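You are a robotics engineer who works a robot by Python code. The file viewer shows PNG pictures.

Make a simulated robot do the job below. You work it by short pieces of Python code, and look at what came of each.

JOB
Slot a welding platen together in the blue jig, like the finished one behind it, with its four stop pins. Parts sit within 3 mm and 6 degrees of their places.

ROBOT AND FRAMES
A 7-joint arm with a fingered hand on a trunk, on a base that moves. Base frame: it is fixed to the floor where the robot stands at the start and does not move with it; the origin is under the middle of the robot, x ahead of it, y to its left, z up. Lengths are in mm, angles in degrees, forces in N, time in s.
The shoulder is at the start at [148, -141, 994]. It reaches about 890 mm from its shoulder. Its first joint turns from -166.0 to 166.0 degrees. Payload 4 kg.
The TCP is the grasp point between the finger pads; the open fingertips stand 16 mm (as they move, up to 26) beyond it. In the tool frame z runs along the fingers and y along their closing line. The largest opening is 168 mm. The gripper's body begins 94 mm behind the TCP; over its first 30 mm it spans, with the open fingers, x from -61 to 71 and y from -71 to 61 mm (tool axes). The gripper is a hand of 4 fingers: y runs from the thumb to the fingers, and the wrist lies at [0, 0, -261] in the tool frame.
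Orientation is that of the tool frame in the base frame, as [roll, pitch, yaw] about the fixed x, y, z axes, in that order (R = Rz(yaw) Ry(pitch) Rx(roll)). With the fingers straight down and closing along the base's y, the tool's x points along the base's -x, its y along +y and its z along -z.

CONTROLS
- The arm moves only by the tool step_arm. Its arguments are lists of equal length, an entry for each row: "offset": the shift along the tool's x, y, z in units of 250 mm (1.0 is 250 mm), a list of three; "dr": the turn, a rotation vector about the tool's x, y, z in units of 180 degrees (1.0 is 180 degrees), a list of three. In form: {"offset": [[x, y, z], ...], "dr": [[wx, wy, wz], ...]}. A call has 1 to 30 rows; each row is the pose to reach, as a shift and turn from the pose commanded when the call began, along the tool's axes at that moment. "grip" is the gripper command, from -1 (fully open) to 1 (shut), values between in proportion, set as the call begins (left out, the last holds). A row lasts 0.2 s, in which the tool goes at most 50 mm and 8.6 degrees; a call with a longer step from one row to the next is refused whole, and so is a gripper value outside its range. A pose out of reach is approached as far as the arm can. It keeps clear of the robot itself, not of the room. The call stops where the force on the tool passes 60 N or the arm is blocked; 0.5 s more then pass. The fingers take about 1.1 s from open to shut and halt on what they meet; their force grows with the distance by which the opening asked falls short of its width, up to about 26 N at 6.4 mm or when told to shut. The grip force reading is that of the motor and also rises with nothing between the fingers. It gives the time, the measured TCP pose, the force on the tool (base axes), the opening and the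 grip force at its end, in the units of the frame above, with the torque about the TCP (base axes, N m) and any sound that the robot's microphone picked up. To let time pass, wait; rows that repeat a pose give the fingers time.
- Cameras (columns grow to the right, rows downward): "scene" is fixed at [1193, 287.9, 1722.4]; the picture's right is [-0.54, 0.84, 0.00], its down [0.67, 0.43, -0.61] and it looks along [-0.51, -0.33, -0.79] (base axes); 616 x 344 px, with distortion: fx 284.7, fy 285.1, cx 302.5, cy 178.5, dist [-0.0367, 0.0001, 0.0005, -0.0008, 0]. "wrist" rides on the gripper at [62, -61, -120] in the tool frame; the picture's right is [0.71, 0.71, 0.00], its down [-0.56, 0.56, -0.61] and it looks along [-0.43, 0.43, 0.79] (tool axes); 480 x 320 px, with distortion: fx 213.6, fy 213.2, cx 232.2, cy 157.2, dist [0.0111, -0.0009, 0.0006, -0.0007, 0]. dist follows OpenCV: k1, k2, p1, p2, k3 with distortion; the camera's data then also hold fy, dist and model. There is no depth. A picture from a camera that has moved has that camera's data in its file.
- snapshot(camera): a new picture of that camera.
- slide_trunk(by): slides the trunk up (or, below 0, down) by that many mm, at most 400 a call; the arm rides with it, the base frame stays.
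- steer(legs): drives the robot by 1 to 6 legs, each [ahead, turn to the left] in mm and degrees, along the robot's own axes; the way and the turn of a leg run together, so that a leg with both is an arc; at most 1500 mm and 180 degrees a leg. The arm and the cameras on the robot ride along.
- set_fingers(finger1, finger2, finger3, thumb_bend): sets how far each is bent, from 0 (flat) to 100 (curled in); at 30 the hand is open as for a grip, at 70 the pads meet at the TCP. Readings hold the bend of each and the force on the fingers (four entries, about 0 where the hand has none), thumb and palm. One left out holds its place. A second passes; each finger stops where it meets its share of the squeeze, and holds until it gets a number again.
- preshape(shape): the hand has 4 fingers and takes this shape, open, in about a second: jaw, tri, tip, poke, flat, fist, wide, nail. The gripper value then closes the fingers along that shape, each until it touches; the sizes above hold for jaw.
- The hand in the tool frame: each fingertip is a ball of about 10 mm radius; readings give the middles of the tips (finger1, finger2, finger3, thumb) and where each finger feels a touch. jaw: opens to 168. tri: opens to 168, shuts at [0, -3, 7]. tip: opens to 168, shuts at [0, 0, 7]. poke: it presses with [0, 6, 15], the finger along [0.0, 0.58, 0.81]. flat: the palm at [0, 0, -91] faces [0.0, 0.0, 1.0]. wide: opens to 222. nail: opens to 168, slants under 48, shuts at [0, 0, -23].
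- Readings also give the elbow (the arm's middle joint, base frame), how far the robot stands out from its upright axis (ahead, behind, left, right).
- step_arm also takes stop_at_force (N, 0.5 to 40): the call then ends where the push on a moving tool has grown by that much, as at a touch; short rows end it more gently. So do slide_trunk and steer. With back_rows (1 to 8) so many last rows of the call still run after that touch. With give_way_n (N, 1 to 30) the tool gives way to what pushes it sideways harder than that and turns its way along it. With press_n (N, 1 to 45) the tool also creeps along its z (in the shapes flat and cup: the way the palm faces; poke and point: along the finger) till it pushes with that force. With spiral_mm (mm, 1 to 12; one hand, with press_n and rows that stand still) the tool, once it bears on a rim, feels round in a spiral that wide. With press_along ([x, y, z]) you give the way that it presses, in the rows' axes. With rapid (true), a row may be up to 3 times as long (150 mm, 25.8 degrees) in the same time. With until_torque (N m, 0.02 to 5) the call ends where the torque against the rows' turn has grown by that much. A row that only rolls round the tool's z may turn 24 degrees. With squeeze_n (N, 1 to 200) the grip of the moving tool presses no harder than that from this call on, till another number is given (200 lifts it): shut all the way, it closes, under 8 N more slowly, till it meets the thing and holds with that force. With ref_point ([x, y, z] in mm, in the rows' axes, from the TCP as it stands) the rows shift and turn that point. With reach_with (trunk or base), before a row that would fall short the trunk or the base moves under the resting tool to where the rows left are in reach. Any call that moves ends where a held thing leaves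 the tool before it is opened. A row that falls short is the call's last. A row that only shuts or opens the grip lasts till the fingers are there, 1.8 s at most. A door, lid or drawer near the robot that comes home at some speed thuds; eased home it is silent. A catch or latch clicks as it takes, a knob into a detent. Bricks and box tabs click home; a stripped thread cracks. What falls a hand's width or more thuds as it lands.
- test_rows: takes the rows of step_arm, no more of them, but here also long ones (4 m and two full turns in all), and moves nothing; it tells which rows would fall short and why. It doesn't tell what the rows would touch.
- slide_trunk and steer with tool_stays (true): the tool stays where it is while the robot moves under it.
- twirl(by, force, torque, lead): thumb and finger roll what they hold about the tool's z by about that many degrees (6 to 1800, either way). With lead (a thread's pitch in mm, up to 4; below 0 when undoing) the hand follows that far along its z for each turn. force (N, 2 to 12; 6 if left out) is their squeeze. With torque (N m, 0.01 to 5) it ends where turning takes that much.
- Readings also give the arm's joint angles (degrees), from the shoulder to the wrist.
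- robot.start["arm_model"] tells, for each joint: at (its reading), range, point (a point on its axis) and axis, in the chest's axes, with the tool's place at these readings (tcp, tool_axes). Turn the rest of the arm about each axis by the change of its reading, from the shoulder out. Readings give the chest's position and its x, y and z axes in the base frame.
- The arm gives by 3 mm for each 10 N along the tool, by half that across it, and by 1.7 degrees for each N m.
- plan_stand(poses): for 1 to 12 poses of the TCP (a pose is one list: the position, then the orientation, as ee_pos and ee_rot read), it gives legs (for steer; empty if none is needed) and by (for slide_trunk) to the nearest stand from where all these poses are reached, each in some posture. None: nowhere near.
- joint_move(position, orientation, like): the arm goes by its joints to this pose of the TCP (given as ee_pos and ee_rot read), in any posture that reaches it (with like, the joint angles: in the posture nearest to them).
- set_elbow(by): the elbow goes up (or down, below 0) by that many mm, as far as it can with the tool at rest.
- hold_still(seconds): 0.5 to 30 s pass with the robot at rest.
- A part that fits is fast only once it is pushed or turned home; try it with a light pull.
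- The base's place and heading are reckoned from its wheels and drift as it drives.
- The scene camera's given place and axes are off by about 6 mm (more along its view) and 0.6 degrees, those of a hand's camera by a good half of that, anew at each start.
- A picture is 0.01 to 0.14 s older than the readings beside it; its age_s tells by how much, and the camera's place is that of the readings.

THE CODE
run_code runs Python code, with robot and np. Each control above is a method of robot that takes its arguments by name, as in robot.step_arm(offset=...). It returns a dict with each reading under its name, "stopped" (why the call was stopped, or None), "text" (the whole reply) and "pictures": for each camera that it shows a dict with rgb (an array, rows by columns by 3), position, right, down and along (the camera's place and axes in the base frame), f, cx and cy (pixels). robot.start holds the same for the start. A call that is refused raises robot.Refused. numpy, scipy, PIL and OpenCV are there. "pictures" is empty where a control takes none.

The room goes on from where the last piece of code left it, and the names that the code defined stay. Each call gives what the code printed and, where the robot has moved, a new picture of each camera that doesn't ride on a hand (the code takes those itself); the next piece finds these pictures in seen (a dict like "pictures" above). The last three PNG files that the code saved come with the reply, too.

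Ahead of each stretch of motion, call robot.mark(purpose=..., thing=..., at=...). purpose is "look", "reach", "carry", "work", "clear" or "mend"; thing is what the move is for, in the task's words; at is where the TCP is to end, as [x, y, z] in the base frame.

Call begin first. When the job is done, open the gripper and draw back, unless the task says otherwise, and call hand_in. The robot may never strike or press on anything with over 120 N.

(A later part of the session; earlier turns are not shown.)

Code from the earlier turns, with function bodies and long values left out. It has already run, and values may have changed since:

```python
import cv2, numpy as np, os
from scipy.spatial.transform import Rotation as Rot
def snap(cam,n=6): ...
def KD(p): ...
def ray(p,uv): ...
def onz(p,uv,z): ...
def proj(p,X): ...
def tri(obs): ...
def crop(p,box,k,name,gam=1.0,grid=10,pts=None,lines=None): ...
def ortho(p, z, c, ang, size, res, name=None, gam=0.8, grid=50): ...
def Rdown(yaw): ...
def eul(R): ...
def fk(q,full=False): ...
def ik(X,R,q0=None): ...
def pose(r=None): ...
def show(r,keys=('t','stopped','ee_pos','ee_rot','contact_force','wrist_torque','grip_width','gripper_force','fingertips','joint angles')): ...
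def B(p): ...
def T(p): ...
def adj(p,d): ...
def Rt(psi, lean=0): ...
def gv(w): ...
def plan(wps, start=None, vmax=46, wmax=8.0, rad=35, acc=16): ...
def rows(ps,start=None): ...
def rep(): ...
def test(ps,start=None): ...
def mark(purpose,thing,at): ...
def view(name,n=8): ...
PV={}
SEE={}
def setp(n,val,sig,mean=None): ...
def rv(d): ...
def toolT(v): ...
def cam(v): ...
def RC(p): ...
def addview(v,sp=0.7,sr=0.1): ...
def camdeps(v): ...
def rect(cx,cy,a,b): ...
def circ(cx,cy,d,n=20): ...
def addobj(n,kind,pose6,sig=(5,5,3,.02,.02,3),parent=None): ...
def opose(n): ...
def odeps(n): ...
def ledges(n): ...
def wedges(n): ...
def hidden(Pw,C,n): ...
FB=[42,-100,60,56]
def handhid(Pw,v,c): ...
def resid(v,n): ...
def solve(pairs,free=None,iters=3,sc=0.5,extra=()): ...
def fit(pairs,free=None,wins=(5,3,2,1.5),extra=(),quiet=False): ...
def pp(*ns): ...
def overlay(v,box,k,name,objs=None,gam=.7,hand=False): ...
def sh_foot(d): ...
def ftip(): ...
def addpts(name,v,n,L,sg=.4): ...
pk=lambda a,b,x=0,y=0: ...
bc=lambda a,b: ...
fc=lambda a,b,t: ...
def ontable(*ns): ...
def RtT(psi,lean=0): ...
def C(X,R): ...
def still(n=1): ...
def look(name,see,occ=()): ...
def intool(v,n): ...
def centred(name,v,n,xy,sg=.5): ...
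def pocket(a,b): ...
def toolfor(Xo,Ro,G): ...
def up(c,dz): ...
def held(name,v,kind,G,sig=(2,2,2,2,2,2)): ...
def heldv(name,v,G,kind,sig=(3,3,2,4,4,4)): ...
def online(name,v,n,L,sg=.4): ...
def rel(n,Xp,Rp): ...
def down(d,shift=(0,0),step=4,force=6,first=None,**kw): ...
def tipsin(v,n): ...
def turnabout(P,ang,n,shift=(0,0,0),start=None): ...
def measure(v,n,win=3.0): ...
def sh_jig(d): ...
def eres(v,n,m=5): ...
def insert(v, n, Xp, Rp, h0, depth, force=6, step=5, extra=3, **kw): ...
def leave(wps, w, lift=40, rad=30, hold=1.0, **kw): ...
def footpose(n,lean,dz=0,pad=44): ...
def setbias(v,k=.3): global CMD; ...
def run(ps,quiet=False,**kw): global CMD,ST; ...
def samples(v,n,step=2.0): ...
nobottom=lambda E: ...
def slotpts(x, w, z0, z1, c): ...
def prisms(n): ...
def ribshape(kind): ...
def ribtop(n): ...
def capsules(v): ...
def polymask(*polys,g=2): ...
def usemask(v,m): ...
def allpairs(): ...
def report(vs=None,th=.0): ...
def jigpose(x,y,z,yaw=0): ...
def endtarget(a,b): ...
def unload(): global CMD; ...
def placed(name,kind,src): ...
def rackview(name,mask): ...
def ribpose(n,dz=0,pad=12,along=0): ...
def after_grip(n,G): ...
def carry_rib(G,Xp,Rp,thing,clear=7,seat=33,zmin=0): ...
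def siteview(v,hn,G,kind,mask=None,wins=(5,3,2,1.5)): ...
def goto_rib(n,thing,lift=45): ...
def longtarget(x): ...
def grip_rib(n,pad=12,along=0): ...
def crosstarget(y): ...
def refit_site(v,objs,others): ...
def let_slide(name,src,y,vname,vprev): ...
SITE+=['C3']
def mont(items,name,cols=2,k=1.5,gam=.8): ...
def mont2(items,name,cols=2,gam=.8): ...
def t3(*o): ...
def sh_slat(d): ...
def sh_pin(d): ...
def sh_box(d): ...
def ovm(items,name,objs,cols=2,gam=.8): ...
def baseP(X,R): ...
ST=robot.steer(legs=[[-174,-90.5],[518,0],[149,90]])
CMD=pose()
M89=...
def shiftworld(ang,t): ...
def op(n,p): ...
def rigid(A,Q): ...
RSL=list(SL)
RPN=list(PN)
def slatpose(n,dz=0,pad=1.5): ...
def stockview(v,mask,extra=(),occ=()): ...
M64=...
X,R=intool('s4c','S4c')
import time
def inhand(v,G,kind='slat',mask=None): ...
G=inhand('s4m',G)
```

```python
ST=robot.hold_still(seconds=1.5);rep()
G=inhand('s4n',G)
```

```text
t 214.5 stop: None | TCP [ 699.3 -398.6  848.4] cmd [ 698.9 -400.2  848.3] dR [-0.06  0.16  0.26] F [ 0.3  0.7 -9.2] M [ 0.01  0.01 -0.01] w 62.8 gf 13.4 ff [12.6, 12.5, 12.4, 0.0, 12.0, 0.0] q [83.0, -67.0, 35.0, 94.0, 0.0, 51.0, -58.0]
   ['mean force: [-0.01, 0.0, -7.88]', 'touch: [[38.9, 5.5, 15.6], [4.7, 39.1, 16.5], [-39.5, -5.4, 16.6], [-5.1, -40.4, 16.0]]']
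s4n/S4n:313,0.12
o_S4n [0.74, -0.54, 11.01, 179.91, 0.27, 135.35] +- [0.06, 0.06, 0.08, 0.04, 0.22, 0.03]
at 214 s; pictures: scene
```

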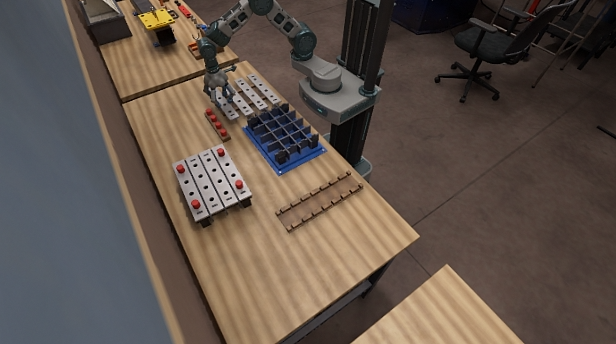

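```python
def slattarget(x):
    H=PV['d_rib'][1];P=[]
    for e in('E1','E2'):X,R=opose(e);P.append(X+R@[x,0,H])
    d=P[1]-P[0];return np.mean(P,0)+[0,0,7.8],Rot.from_euler('z',np.arctan2(-d[0],d[1])).as_matrix()
def carry_slat(G,Xp,Rp,clear=14.5):
    h=C(*toolfor(Xp+[0,0,clear],Rp,G));z=h[0][2]+16;a=up(CMD,z-CMD[0][2]);b=(np.r_[h[0][:2],z],h[1])
    ps=plan([a,b,h],rad=25,vmax=42,acc=13);t=robot.test_rows(**rows(ps))['text'];assert t.startswith('every'),t
    mark('carry','slat',up(h,-clear)[0]);run(ps)
def siteview2(v,hn,G,kind,mask,extra=(),wins=(6,4,3,2,1.5)):
    see=['jig']+SITE+list(extra);look(v,see+[hn]);usemask(v,mask);heldv(hn,v,G,kind,(1,1,1,1,1,1));setp('v_'+v,np.zeros(6),(1.5,1.5,1.2,.2,.2,.2))
    fit([(v,hn)],free=['o_'+hn],wins=(3,2,1.5));fit([(v,n) for n in see],free=['v_'+v],wins=wins);pp('v_'+v,'o_'+hn)
setbias('s4l');Xp,Rp=slattarget(81);print(Xp,Rot.from_matrix(Rp).as_euler('xyz',degrees=True))
carry_slat(G,Xp,Rp)
siteview2('t1p','T1p',G,'slat',M64);rel('T1p',Xp,Rp)
overlay('t1p',(0,0,480,320),3,'a.png')
```

```text
cmd drift [-0.47  0.01  0.03] [0.03 0.06 0.31]
[641.39735063 -41.04937206 889.01372664] [0.         0.         1.03787837]
t 217.7 stop: None | TCP [643.9 -39.9 915.8] cmd [642.4 -41.2 914.5] dR [-0.21  0.05  0.13] F [ 0.1  0.2 -6.9] M [-0.03 -0.03 -0.02] w 62.5 gf 13.9 ff [11.4, 11.1, 11.0, 0.1, 10.6, 0.0] q [60.0, -95.0, 22.0, 101.0, -0.0, 58.0, -6.0]
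   ['touch: [[38.9, 4.8, 15.7], [5.0, 39.0, 15.9], [-38.4, -4.8, 16.7], [-5.6, -39.8, 16.1]]', "joints allow a turn about the tool's z of: [180.0, -160.0]"]
t1p/T1p:320,0.12
t1p/jig:2,0.97 t1p/E1:153,0.14 t1p/E2:140,0.10 t1p/L1:257,0.18 t1p/L2:218,0.16 t1p/C1:172,0.10 t1p/C2:96,0.24 t1p/C3:171,0.13
v_t1p [-0.74, -1.29, -0.28, 0.02, 0.04, 0.17] +- [0.06, 0.05, 0.09, 0.03, 0.09, 0.01]
o_T1p [0.71, -0.4, 11.11, 179.95, 0.68, 135.34] +- [0.06, 0.06, 0.08, 0.05, 0.21, 0.03]
offset [ 0.39  0.1  15.01] tilt [-0.16 -0.34  0.1 ]
at 218 s; pictures: scene, a.png
```

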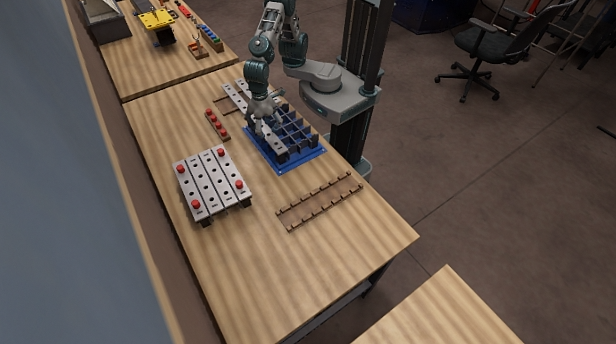

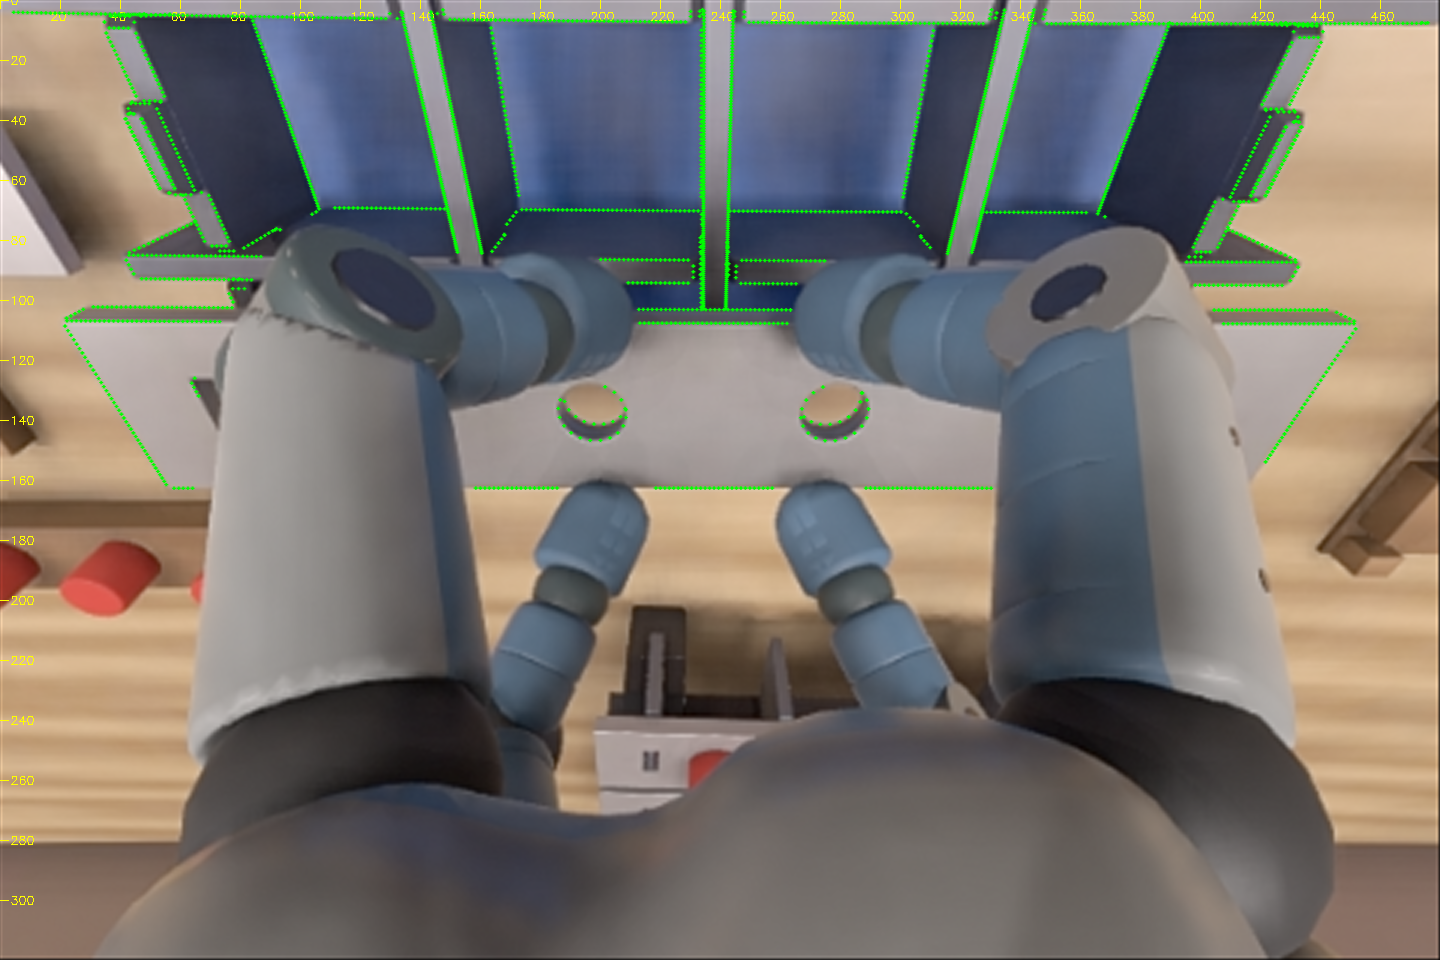

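```python
G=insert('t1p','T1p',Xp,Rp,11,0,force=6,step=3.5,extra=1.5)
siteview2('t1s','T1s',G,'slat',M64);rel('T1s',Xp,Rp)
overlay('t1s',(0,0,480,320),3,'a.png')
```

```text
cmd drift [0.29 0.06 0.61] [-0.19  0.1   0.3 ]
t 219.3 stop: None | TCP [643.1 -39.2 900.3] cmd [642.3 -41.3 898.6] dR [ 0.03  0.18 -0.17] F [ 0.7  0.4 -3.9] M [-0.1  -0.11  0.04] w 62.5 gf 14.2 ff [12.1, 11.5, 13.2, 0.1, 11.3, 0.1] q [60.0, -94.0, 23.0, 102.0, -1.0, 55.0, -6.0]
   ['touch: [[38.6, 4.7, 15.9], [5.1, 39.2, 16.4], [-38.8, -5.4, 16.4], [-5.8, -40.0, 16.4]]', "joints allow a turn about the tool's z of: [180.0, -160.0]"]
seat expected at TCP z 900.1
t1s/T1s:286,0.10
t1s/jig:20,0.22 t1s/E1:162,0.15 t1s/E2:159,0.09 t1s/L1:219,0.29 t1s/L2:222,0.21 t1s/C1:172,0.14 t1s/C2:97,0.32 t1s/C3:174,0.15
v_t1s [-0.39, -1.77, 0.87, -0.04, 0.04, 0.2] +- [0.04, 0.04, 0.07, 0.02, 0.07, 0.01]
o_T1s [0.7, -0.4, 11.13, 179.96, 0.78, 135.33] +- [0.06, 0.06, 0.08, 0.05, 0.22, 0.03]
offset [-0.1   0.45  0.23] tilt [ 0.12 -0.01 -0.17]
at 219 s; pictures: scene, a.png
```

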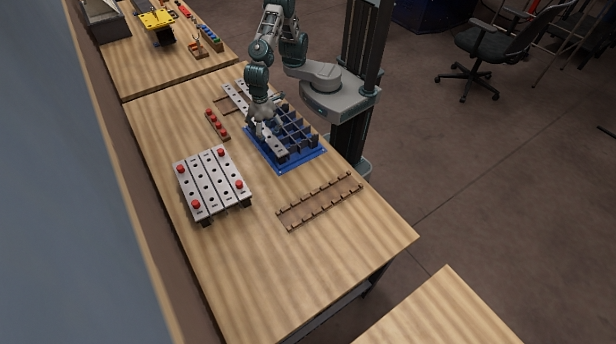

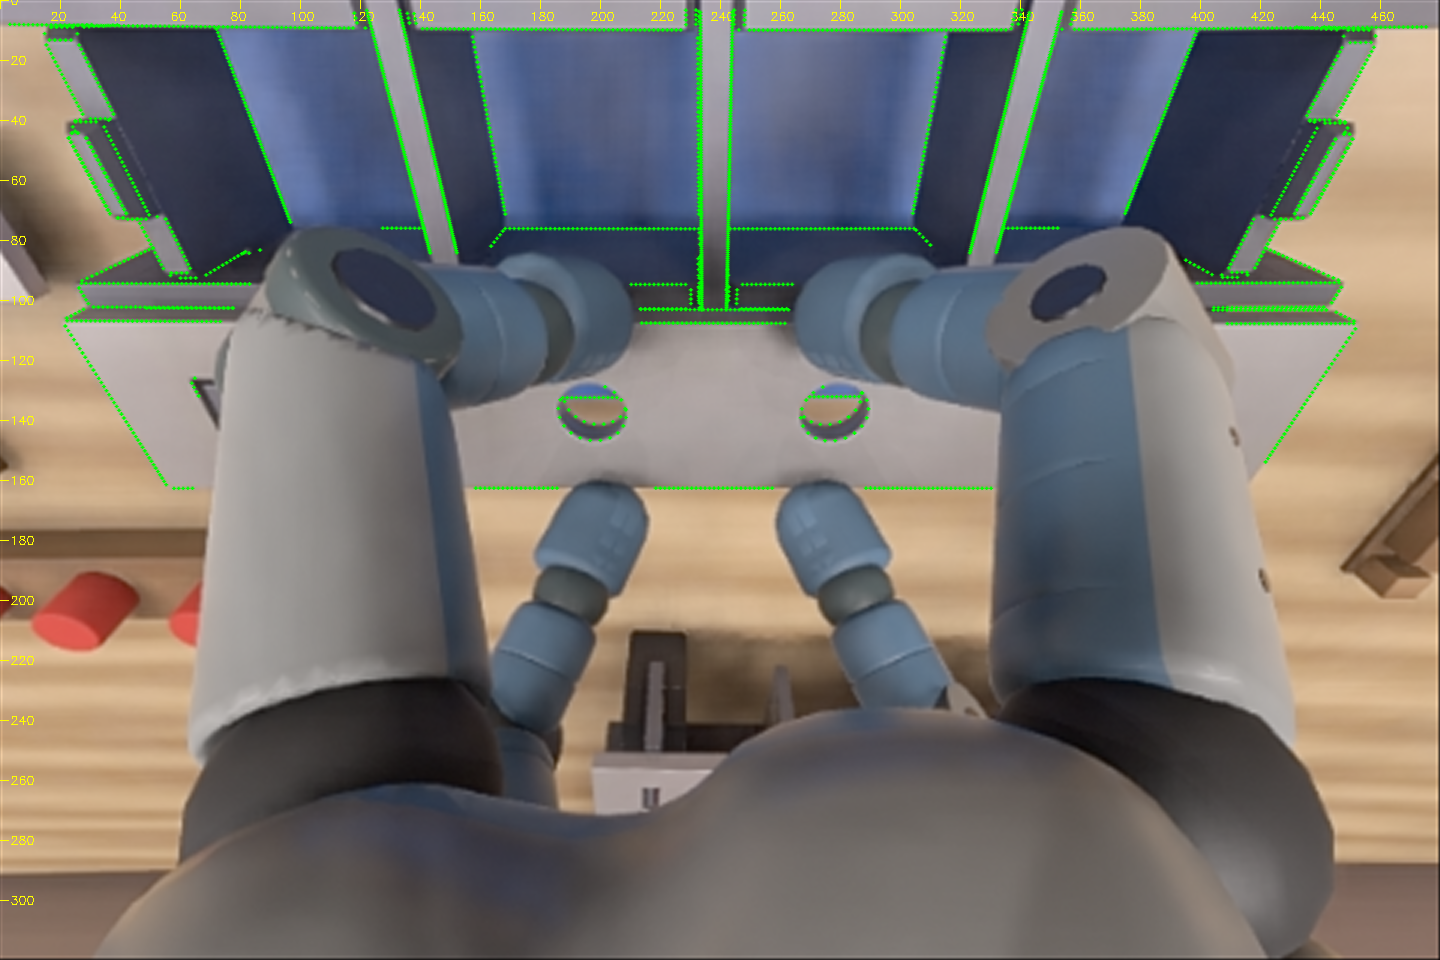

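```python
placed('T1','slat','T1s');PV['o_T1'][2]-=0.1;SITE+=['T1']
def goto_slat(n,hold=3.0):
    h=slatpose(n,22);z=CMD[0][2]+32
    ps=leave([(np.r_[h[0][:2],z],h[1]),h],89,lift=32,rad=25,hold=hold)
    t=robot.test_rows(**rows(ps))['text'];assert t.startswith('every'),t
    mark('clear','slat',up(CMD,30)[0]);run(ps[:1],grip=gv(80),quiet=True)
    mark('reach','slat',slatpose(n)[0]);run(ps[1:],grip=gv(89))
    v=n.lower()+'h';stockview(v,M89);print(np.round(intool(v,n)[0],1));return v
setbias('t1s');v=goto_slat('S3')
overlay(v,(0,0,480,320),3,'a.png')
```

```text
T1 [ 8.084e+01  6.200e-01  6.829e+01  1.300e-01 -2.000e-02 -2.600e-01]
cmd drift [-0.1   0.43  1.75] [-0.02  0.16  0.03]
t 223.0 stop: None | TCP [ 621.1 -402.3  848.6] cmd [ 622.4 -401.6  851.4] dR [0.13 0.12 0.15] F [-0.6 -0.7  0.9] M [ 0.01 -0.01  0.  ] w 89.0 gf 0.1 ff [0.1, 0.1, 0.0, 0.1, 0.0, 0.0] q [90.0, -72.0, 25.0, 111.0, -0.0, 43.0, -59.0]
   ["joints allow a turn about the tool's z of: [230.0, -110.0]"]
s3h/S2:382,0.18 s3h/S3:287,0.30 s3h/P4:6,0.09 s3h/holder:44,0.17
v_s3h [0.98, -0.64, 0.1, 0.08, 0.14, 0.12] +- [0.03, 0.04, 0.04, 0.03, 0.03, 0.02]
[ 1.3  0.  23.9]
at 223 s; pictures: scene, a.png
```

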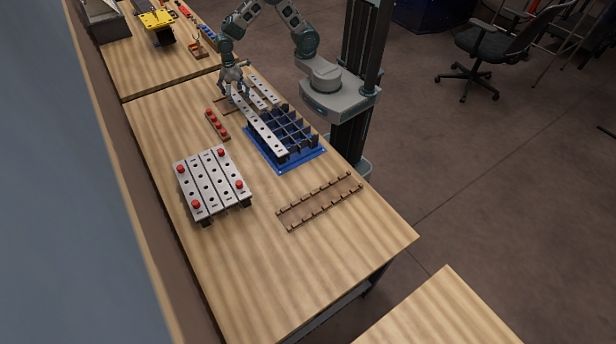

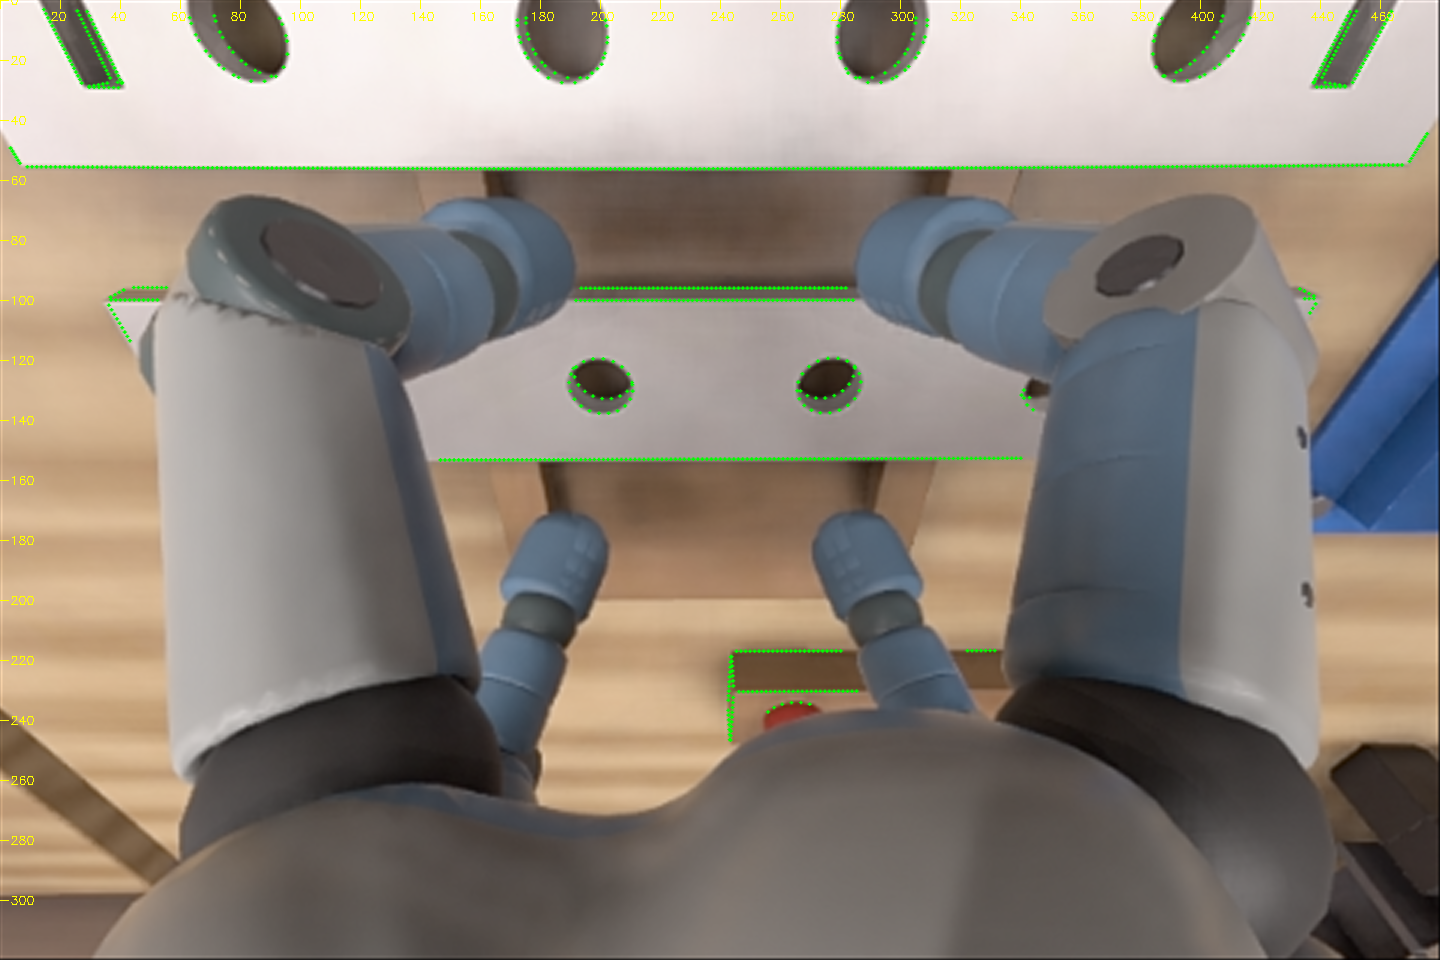

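```python
def grip_slat(n,pad=0.7):
    v=n.lower()+'h';fit([(v,n)],free=['o_'+n],wins=(2,1.5),quiet=True);setbias(v)
    run(plan([slatpose(n,12,pad),slatpose(n,0,pad)],rad=6),stop_at_force=5)
    v=n.lower()+'g';stockview(v,M89);G=intool(v,n);X,R=opose(n);e=R.T@(toolT(v)[0]-X);print('TCP in slat',np.round(e,1))
    assert abs(e[0]-1)<2.2 and abs(e[1])<3 and 5.0<e[2]<7.6
    return close_slat(n,v)
def close_slat(n,v):
    setbias(v,0);run(still(2),grip=1,squeeze_n=14)
    if min(np.array(ST['finger forces'])[[0,1,2,4]])<6:run(still())
    print(ST['fingertips']);RSL.remove(n)
    v=n.lower()+'c';hn=n+'c';see=RSL+RPN+['holder',n];look(v,see);usemask(v,M64);setp('v_'+v,np.zeros(6),(1.5,1.5,1.2,.2,.2,.2))
    fit([(v,m) for m in see],free=['v_'+v],wins=(6,4,3,2,1.5));heldv(hn,v,intool(v,n),'slat',(1,1,1,1,1,1));SEE[v]=see[:-1]+[hn]
    fit([(v,hn)],free=['o_'+hn],wins=(3,2,1.5));rel(hn,*opose(n));pp('o_'+hn);return intool(v,hn)
G=grip_slat('S3')
overlay('s3c',(0,0,480,320),3,'a.png')
```

```text
cmd drift [-0.02 -1.05 -3.12] [0.23 0.22 0.21]
t 224.2 stop: None | TCP [ 621.2 -400.   831. ] cmd [ 622.1 -401.7  830.9] dR [0.3  0.15 0.18] F [-0.3 -0.1  0. ] M [ 0.03 -0.01  0.03] w 89.0 gf 0.1 ff [0.0, 0.0, 0.0, 0.1, 0.1, 0.0] q [90.0, -72.0, 28.0, 112.0, -0.0, 40.0, -59.0]
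   ["joints allow a turn about the tool's z of: [230.0, -110.0]"]
s3g/S2:331,0.14 s3g/S3:339,0.08 s3g/holder:26,0.20
v_s3g [0.17, -0.42, 1.0, -0.01, 0.08, 0.12] +- [0.03, 0.03, 0.05, 0.03, 0.04, 0.02]
TCP in slat [1.  0.6 6.5]
cmd drift [0.01 0.63 0.72] [0.33 0.18 0.23]
t 225.7 stop: None | TCP [ 620.9 -400.   835.3] cmd [ 622.1 -401.   831.6] dR [0.31 0.01 0.18] F [-1.8 -0.   8.7] M [-0.04  0.09 -0.01] w 64.8 gf 12.4 ff [13.7, 13.0, 12.4, 0.0, 13.3, 0.1] q [90.0, -72.0, 27.0, 112.0, -0.0, 41.0, -59.0]
   ['mean force: [-0.35, 0.05, 2.05]', 'touch: [[39.4, 4.4, 15.4], [4.5, 38.0, 14.5], [-38.2, -4.6, 15.1], [-4.2, -39.2, 15.2]]', "joints allow a turn about the tool's z of: [230.0, -110.0]"]
[[37.6, 0.0, 5.1], [0.6, 38.2, 5.2], [-37.4, 0.2, 5.1], [0.5, -37.7, 4.9]]
s3c/S2:370,0.25 s3c/holder:24,0.08 s3c/S3:321,0.12
s3c/S3c:322,0.10
offset [-0.02  0.03  0.08] tilt [ 0.02 -0.09  0.  ]
o_S3c [0.33, -1.06, 9.47, 179.96, 0.18, 135.11] +- [0.05, 0.05, 0.07, 0.04, 0.21, 0.03]
at 226 s; pictures: scene, a.png
```

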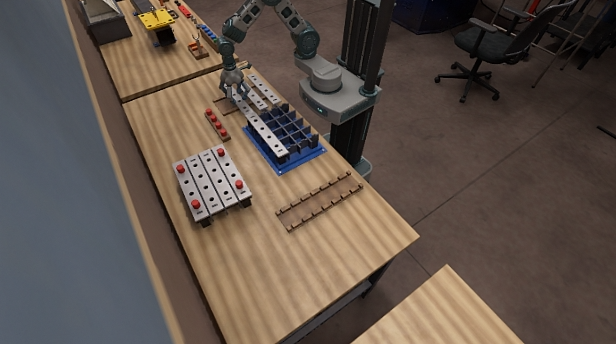

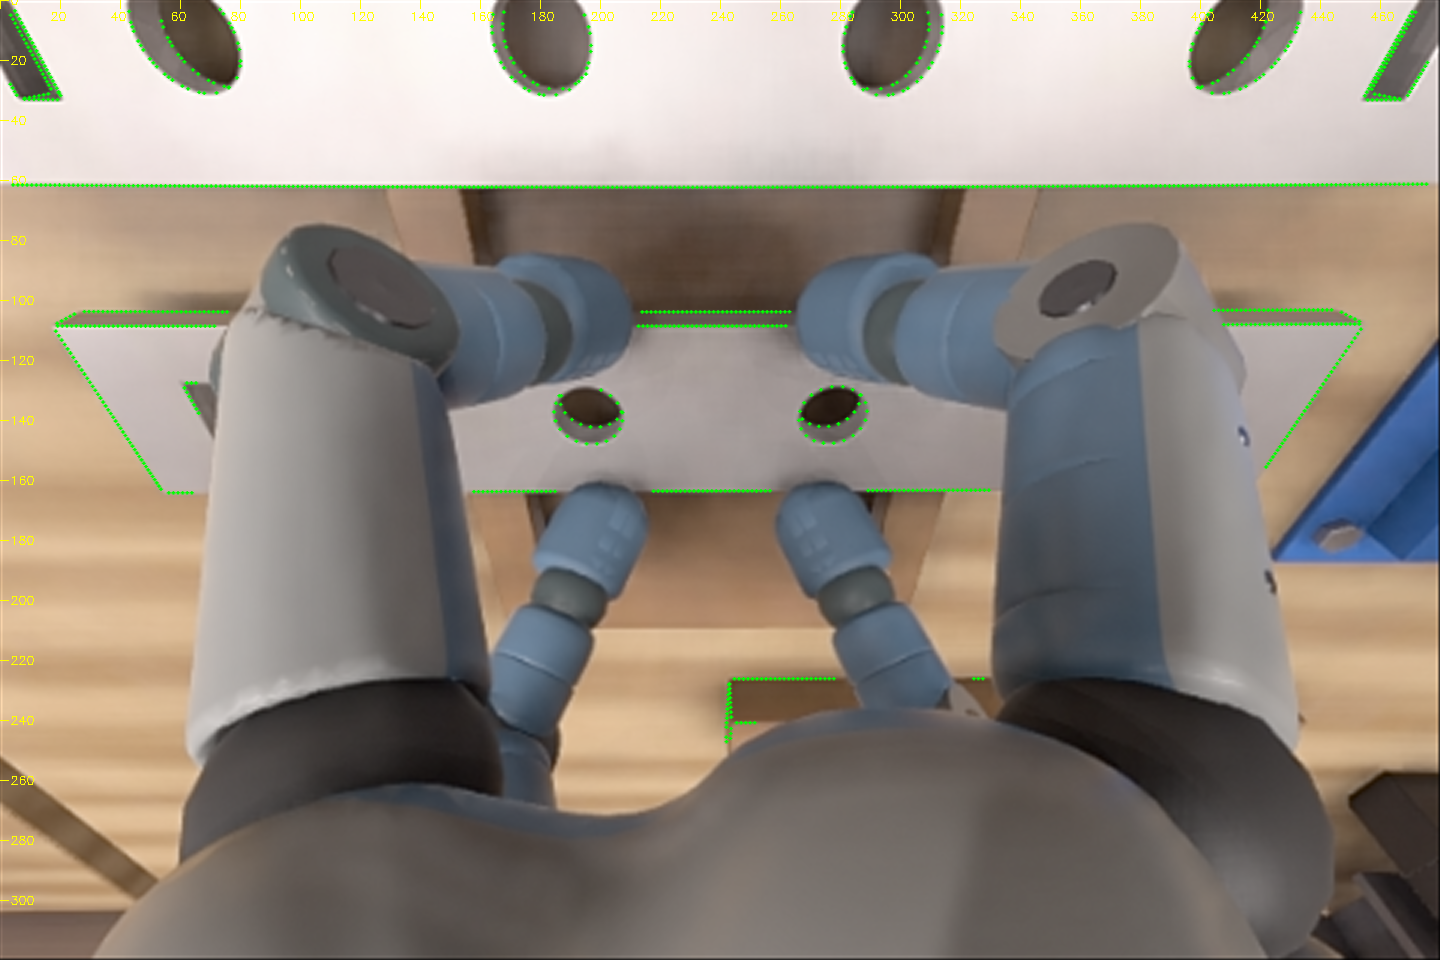

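```python
def carry_slat(G,Xp,Rp,clear=15):
    G=(np.r_[G[0][:2],11.05],G[1])
    h=C(*toolfor(Xp+[0,0,clear],Rp,G));z=h[0][2]+16;a=up(CMD,z-CMD[0][2]);b=(np.r_[h[0][:2],z],h[1])
    ps=[up(CMD,4),up(CMD,9)];ps+=plan([a,b,h],start=ps[-1],rad=25,vmax=42,acc=12);t=robot.test_rows(**rows(ps))['text'];assert t.startswith('every'),t
    mark('carry','slat',up(h,-clear+5)[0]);run(ps);return G
Xp,Rp=slattarget(27);G=carry_slat(G,Xp,Rp)
siteview2('t2p','T2p',G,'slat',M64);rel('T2p',Xp,Rp)
overlay('t2p',(0,0,480,320),3,'a.png')
```

```text
t 229.4 stop: None | TCP [588.6 -41.1 914.2] cmd [588.4 -41.7 915.1] dR [ 0.22 -0.07 -0.42] F [ 0.7  0.4 -6.9] M [-0.02 -0.01  0.  ] w 61.7 gf 14.0 ff [11.4, 11.2, 10.3, 0.1, 10.3, 0.0] q [65.0, -105.0, 16.0, 110.0, 0.0, 54.0, -0.0]
   ['touch: [[38.8, 4.9, 15.8], [5.4, 39.5, 16.3], [-38.8, -5.6, 16.1], [-5.3, -38.7, 16.2]]', "joints allow a turn about the tool's z of: [170.0, -170.0]"]
t2p/T2p:303,0.09
t2p/E1:136,0.14 t2p/E2:130,0.16 t2p/L2:263,0.17 t2p/L3:216,0.29 t2p/C1:109,0.10 t2p/C2:67,0.31 t2p/C3:109,0.35 t2p/T1:53,0.11
v_t2p [-0.18, -0.8, 1.01, 0.04, -0.07, 0.22] +- [0.05, 0.05, 0.06, 0.03, 0.06, 0.01]
o_T2p [0.05, -0.88, 11.38, 180.34, 0.31, 135.05] +- [0.05, 0.06, 0.07, 0.04, 0.21, 0.03]
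offset [ 0.33 -1.04 14.41] tilt [ 0.34 -0.46 -0.34]
at 229 s; pictures: scene, a.png
```

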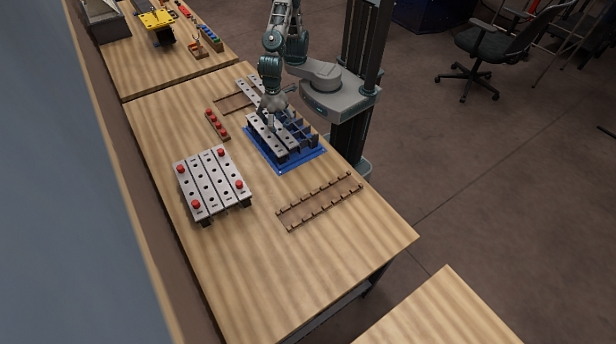

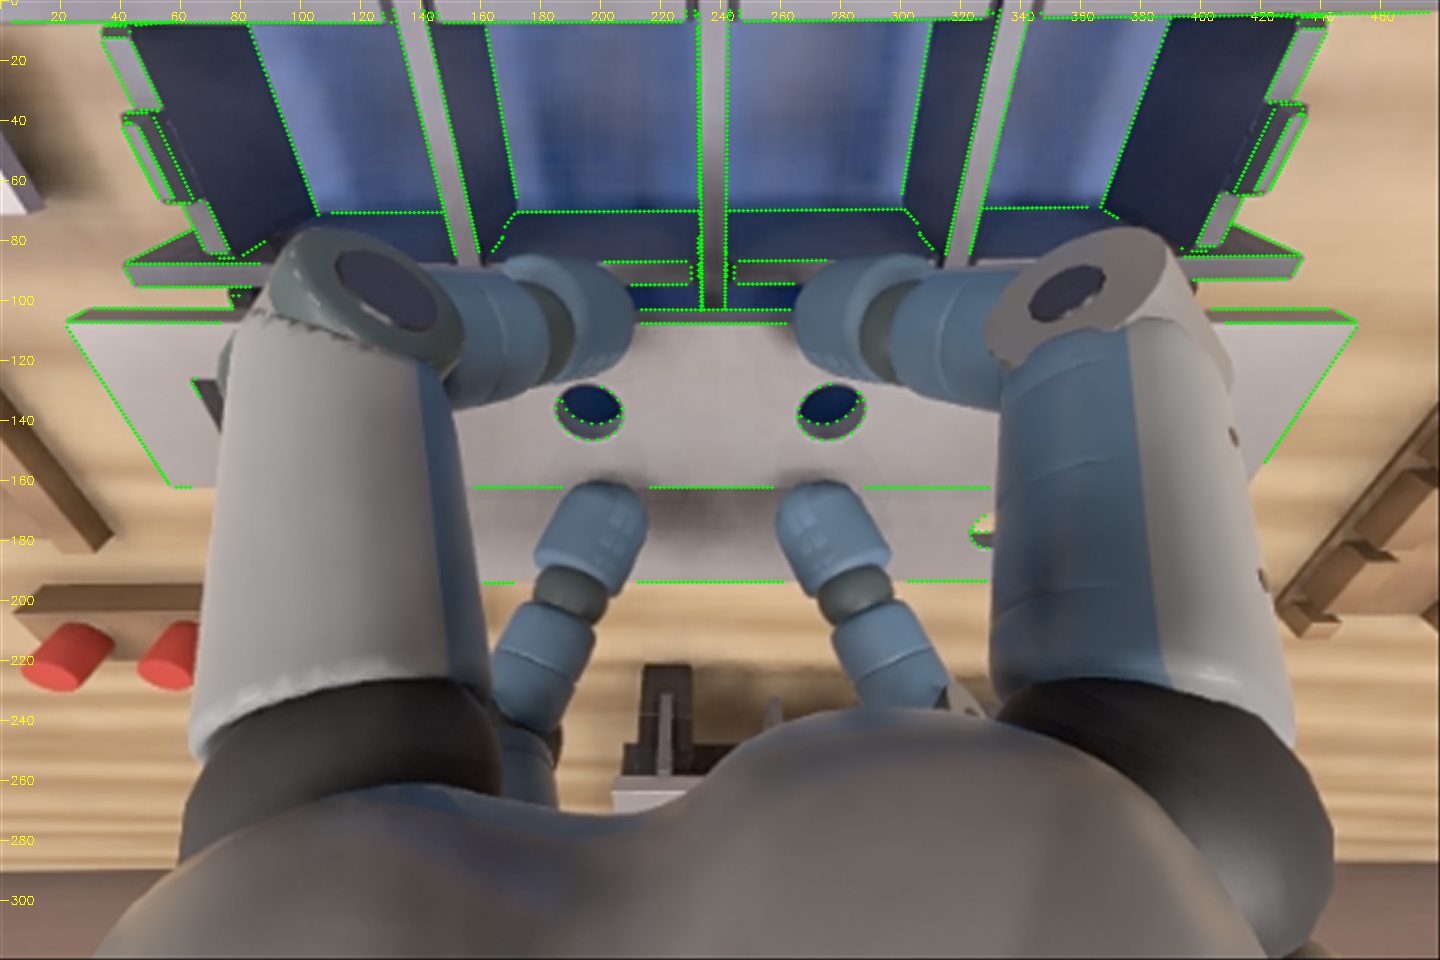

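```python
G=insert('t2p','T2p',Xp,Rp,11,-4.6,force=4,step=3.2,extra=0)
siteview2('t2s','T2s',G,'slat',M64);rel('T2s',Xp,Rp)
overlay('t2s',(0,0,480,320),3,'a.png')
```

```text
cmd drift [-0.06 -0.97 -0.26] [ 0.29 -0.15 -0.17]
t 230.7 stop: None | TCP [588.9 -39.1 905.3] cmd [588.1 -41.6 905. ] dR [-0.17 -0.   -0.11] F [ 1.2 -0.  -6. ] M [ 0.11 -0.04 -0.05] w 61.7 gf 14.9 ff [12.3, 12.5, 10.7, 0.0, 10.7, 0.0] q [64.0, -104.0, 18.0, 109.0, 0.0, 53.0, -1.0]
   ['touch: [[38.7, 4.7, 15.6], [5.0, 38.8, 15.4], [-39.1, -5.1, 16.5], [-5.6, -39.2, 15.5]]', "joints allow a turn about the tool's z of: [170.0, -170.0]"]
seat expected at TCP z 905.0
t2s/T2s:319,0.10
t2s/jig:1,0.91 t2s/E1:144,0.16 t2s/E2:142,0.14 t2s/L1:2,0.38 t2s/L2:255,0.29 t2s/L3:216,0.34 t2s/C1:111,0.10 t2s/C2:92,0.31 t2s/C3:110,0.43 t2s/T1:106,0.15
v_t2s [-0.74, -1.26, 1.13, 0.02, 0.05, 0.16] +- [0.04, 0.04, 0.05, 0.03, 0.05, 0.01]
o_T2s [0.02, -0.9, 11.45, -179.51, 0.4, 135.06] +- [0.05, 0.06, 0.07, 0.04, 0.21, 0.03]
offset [0.45 0.64 5.16] tilt [-0.15  0.06  0.16]
at 231 s; pictures: scene, a.png
```

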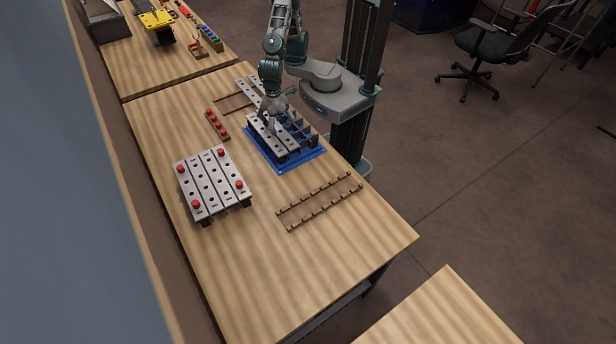

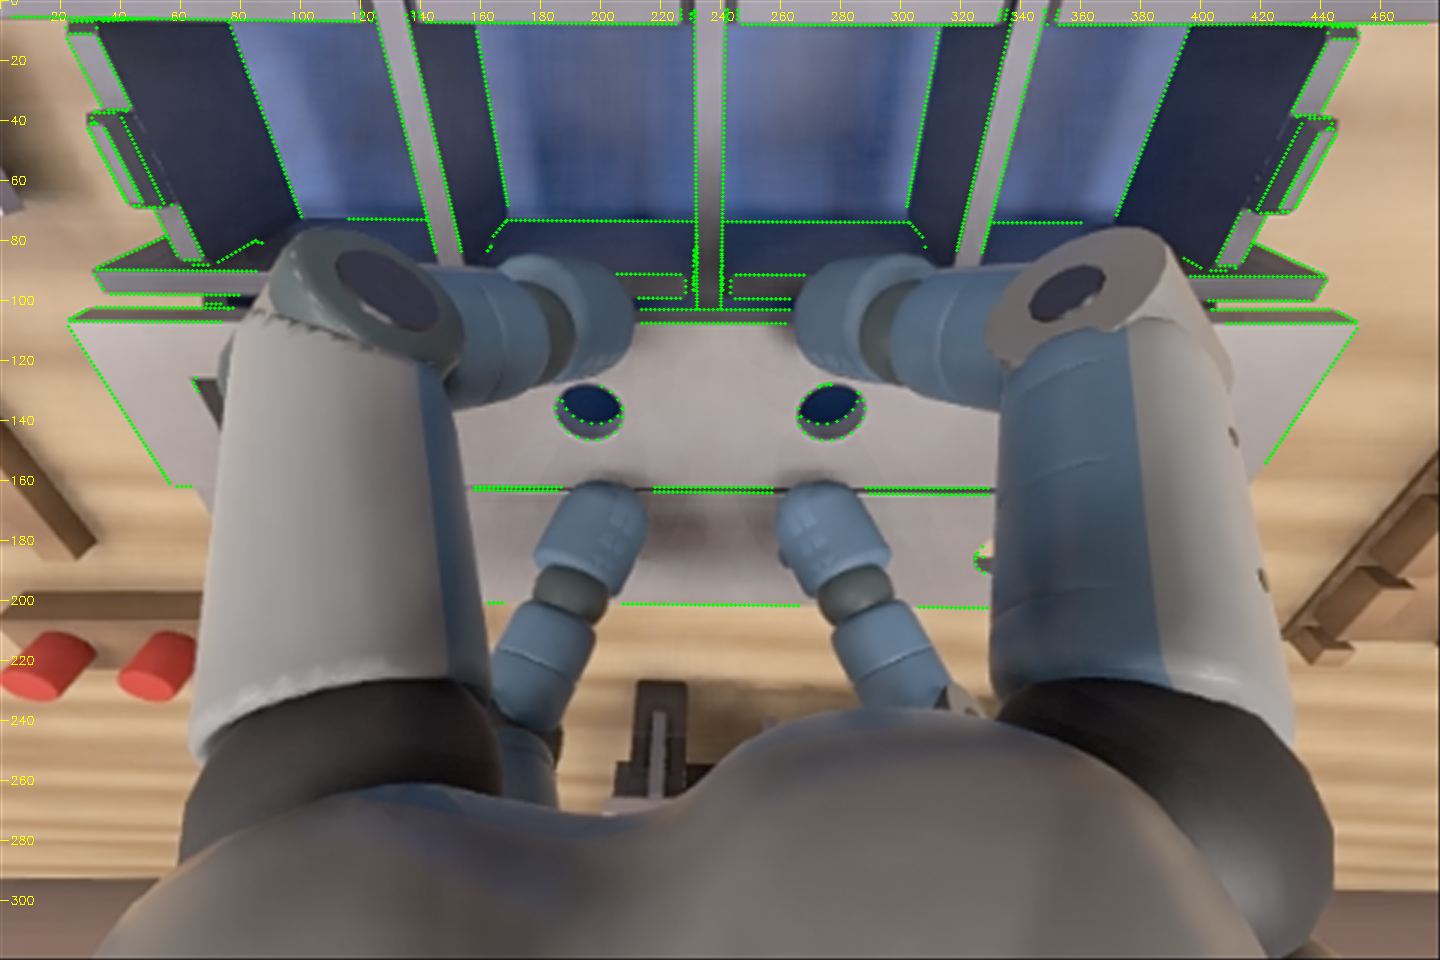

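```python
def release_slat(name,src,vprev,vname):
    setbias(vprev);mark('clear','slat',up(CMD,3)[0])
    run([up(CMD,1.5),up(CMD,3),up(CMD,4)],grip=gv(89))
    placed(name,'slat',src);x=PV['o_'+name];x[2:5]=[68.1,0,0];setp('o_'+name,x,(1,1,4,2,2,.5))
    see=['jig']+SITE;look(vname,see+[name]);usemask(vname,M89);setp('v_'+vname,np.zeros(6),(1.5,1.5,1.2,.2,.2,.2));PV['v_'+vname]=PV['v_'+vprev].copy()
    fit([(vname,n) for n in see],free=['v_'+vname],wins=(6,4,3,2,1.5));fit([(vname,name)],free=['o_'+name],wins=(4,3,2,1.5));pp('v_'+vname,'o_'+name)
    overlay(vname,(0,0,480,320),3,'a.png')
release_slat('T2','T2s','t2s','t2r')
```

```text
cmd drift [0.46 0.74 0.63] [-0.11  0.04  0.05]
t 231.6 stop: None | TCP [588.7 -39.5 909.6] cmd [588.6 -40.8 909.6] dR [-0.07 -0.08 -0.02] F [ 0.2  0.5 -0.2] M [-0.02  0.04  0.01] w 89.3 gf 0.0 ff [0.0, 0.0, 0.0, 0.0, 0.0, 0.0] q [64.0, -104.0, 18.0, 109.0, 0.0, 54.0, -1.0]
   ["joints allow a turn about the tool's z of: [170.0, -170.0]"]
T2 [ 2.740e+01  6.700e-01  7.323e+01 -1.400e-01  6.000e-02  8.000e-02]
t2r/jig:2,0.39 t2r/A3:1,0.45 t2r/E1:115,0.14 t2r/E2:109,0.13 t2r/L1:60,0.39 t2r/L2:170,0.22 t2r/L3:219,0.32 t2r/C1:83,0.12 t2r/C2:89,0.15 t2r/C3:84,0.52 t2r/T1:263,0.19
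t2r/T2:295,0.12
v_t2r [-0.6, -1.12, 0.39, -0.04, -0.05, 0.09] +- [0.04, 0.04, 0.04, 0.03, 0.04, 0.01]
o_T2 [27.36, 0.51, 68.09, 0.08, -0.36, -0.06] +- [0.06, 0.06, 0.09, 0.05, 0.23, 0.04]
at 232 s; pictures: scene, a.png
```

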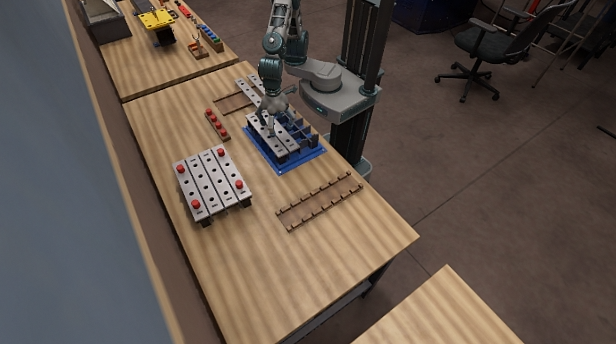

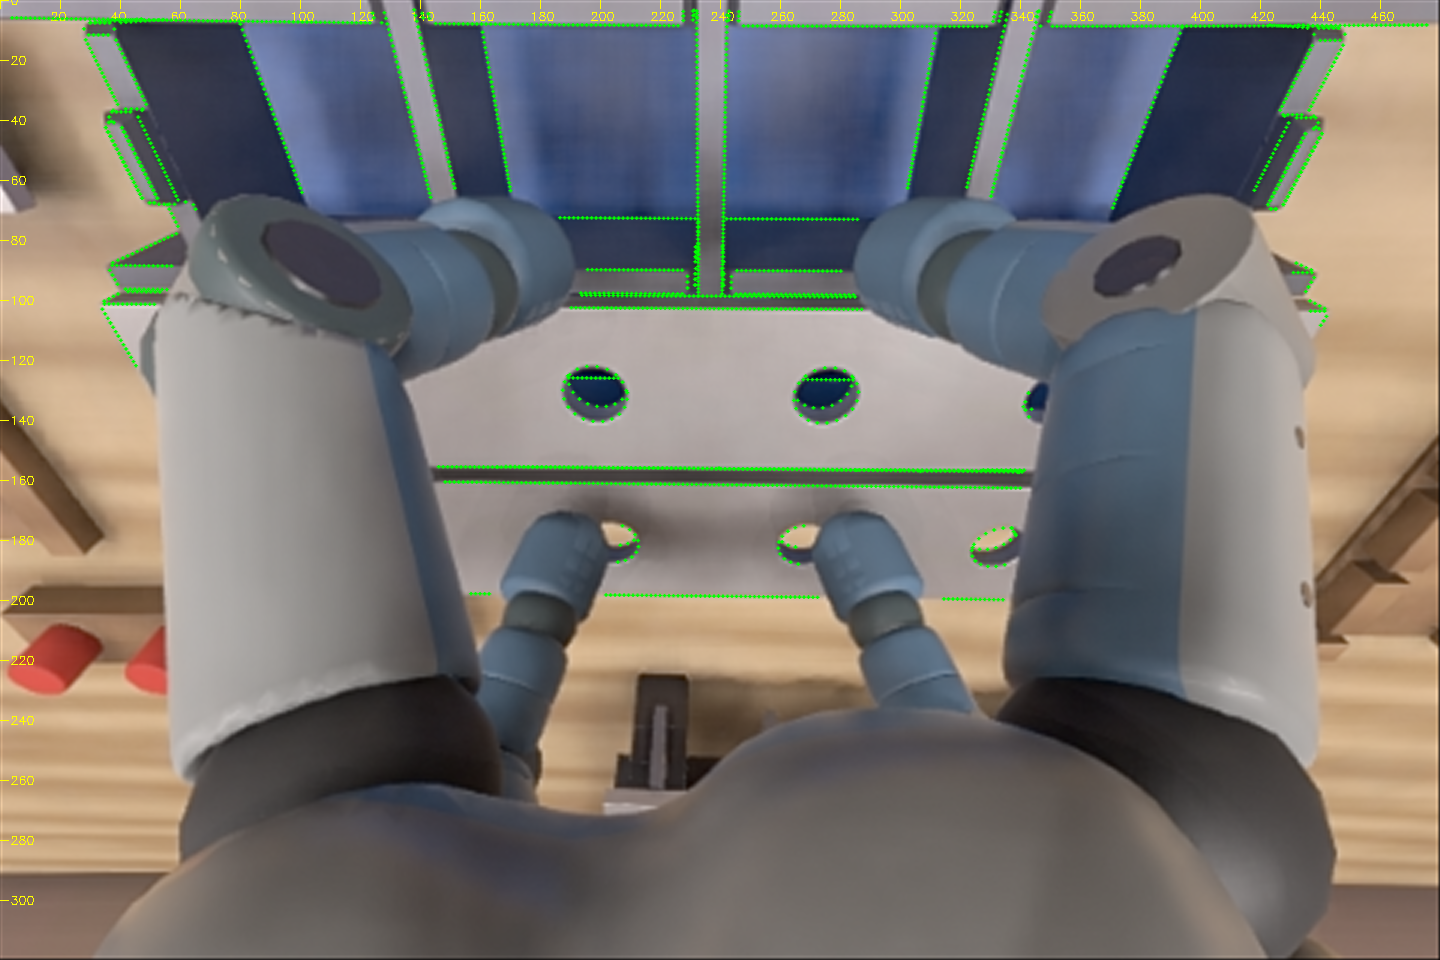

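```python
SITE+=['T2']
def goto_slat(n):
    h=slatpose(n,22);z=CMD[0][2]+20
    ps=plan([up(CMD,20),(np.r_[h[0][:2],z],h[1]),h],rad=25)
    t=robot.test_rows(**rows(ps))['text'];assert t.startswith('every'),t
    mark('reach','slat',slatpose(n)[0]);run(ps,grip=gv(89))
    v=n.lower()+'h';stockview(v,M89);print(np.round(intool(v,n)[0],1));return v
setbias('t2r');v=goto_slat('S2')
overlay(v,(0,0,480,320),2,'b.png')
G=grip_slat('S2')
overlay('s2c',(0,0,480,320),2,'a.png')
```

```text
cmd drift [-0.45 -0.32 -0.06] [-0.12 -0.12  0.05]
t 234.7 stop: None | TCP [ 545.3 -399.7  851.5] cmd [ 545.3 -403.1  852.1] dR [-0.09  0.05 -0.24] F [-0.   0.1 -0.2] M [-0.    0.01  0.  ] w 89.4 gf 0.0 ff [0.0, 0.1, 0.0, 0.1, 0.0, 0.0] q [98.0, -77.0, 16.0, 125.0, 0.0, 39.0, -61.0]
   ["joints allow a turn about the tool's z of: [230.0, -110.0]"]
s2h/S1:381,0.14 s2h/S2:283,0.18 s2h/holder:2,0.33
v_s2h [0.4, -1.36, 1.07, -0.11, -0.27, 0.01] +- [0.05, 0.05, 0.07, 0.03, 0.06, 0.02]
[-0.2 -1.2 27. ]
cmd drift [-0.34  1.06  0.01] [-0.22 -0.24 -0.26]
t 236.0 stop: None | TCP [ 545.8 -401.9  830.4] cmd [ 545.  -403.2  831.1] dR [ 0.05  0.33 -0.14] F [ 0.4 -0.2  0.7] M [-0.02 -0.04 -0.03] w 89.4 gf 0.1 ff [0.1, 0.0, 0.0, 0.0, 0.0, 0.0] q [97.0, -77.0, 20.0, 126.0, 0.0, 35.0, -61.0]
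   ["joints allow a turn about the tool's z of: [230.0, -110.0]"]
s2g/S1:319,0.17 s2g/S2:359,0.33
v_s2g [-0.8, -0.85, 0.24, -0.04, -0.33, 0.12] +- [0.03, 0.03, 0.06, 0.03, 0.05, 0.02]
TCP in slat [ 0.4 -0.   5.6]
cmd drift [-0.61 -0.04 -0.24] [-0.05 -0.09  0.01]
t 237.8 stop: None | TCP [ 545.9 -402.6  834.4] cmd [ 544.4 -403.2  830.9] dR [-0.1   0.33 -0.04] F [-0.8  0.5 10.4] M [0.01 0.16 0.01] w 63.5 gf 14.5 ff [17.4, 16.3, 16.1, 0.1, 17.0, 0.0] q [97.0, -77.0, 19.0, 126.0, 0.0, 36.0, -61.0]
   ['mean force: [-0.3, -0.02, 3.95]', 'touch: [[39.3, 4.4, 15.3], [5.0, 37.9, 15.7], [-37.9, -3.7, 15.2], [-5.5, -39.1, 14.8]]', "joints allow a turn about the tool's z of: [230.0, -110.0]"]
[[38.1, 0.1, 5.0], [-0.2, 38.1, 4.9], [-37.4, -0.5, 4.5], [0.5, -39.0, 4.9]]
s2c/S1:364,0.14 s2c/S2:332,0.20
s2c/S2c:330,0.15
offset [-0.17 -0.1   0.09] tilt [ 0.02 -0.47  0.  ]
o_S2c [0.88, -0.71, 9.59, -179.93, 0.64, 135.15] +- [0.05, 0.06, 0.07, 0.04, 0.2, 0.03]
at 238 s; pictures: scene, b.png, a.png
```

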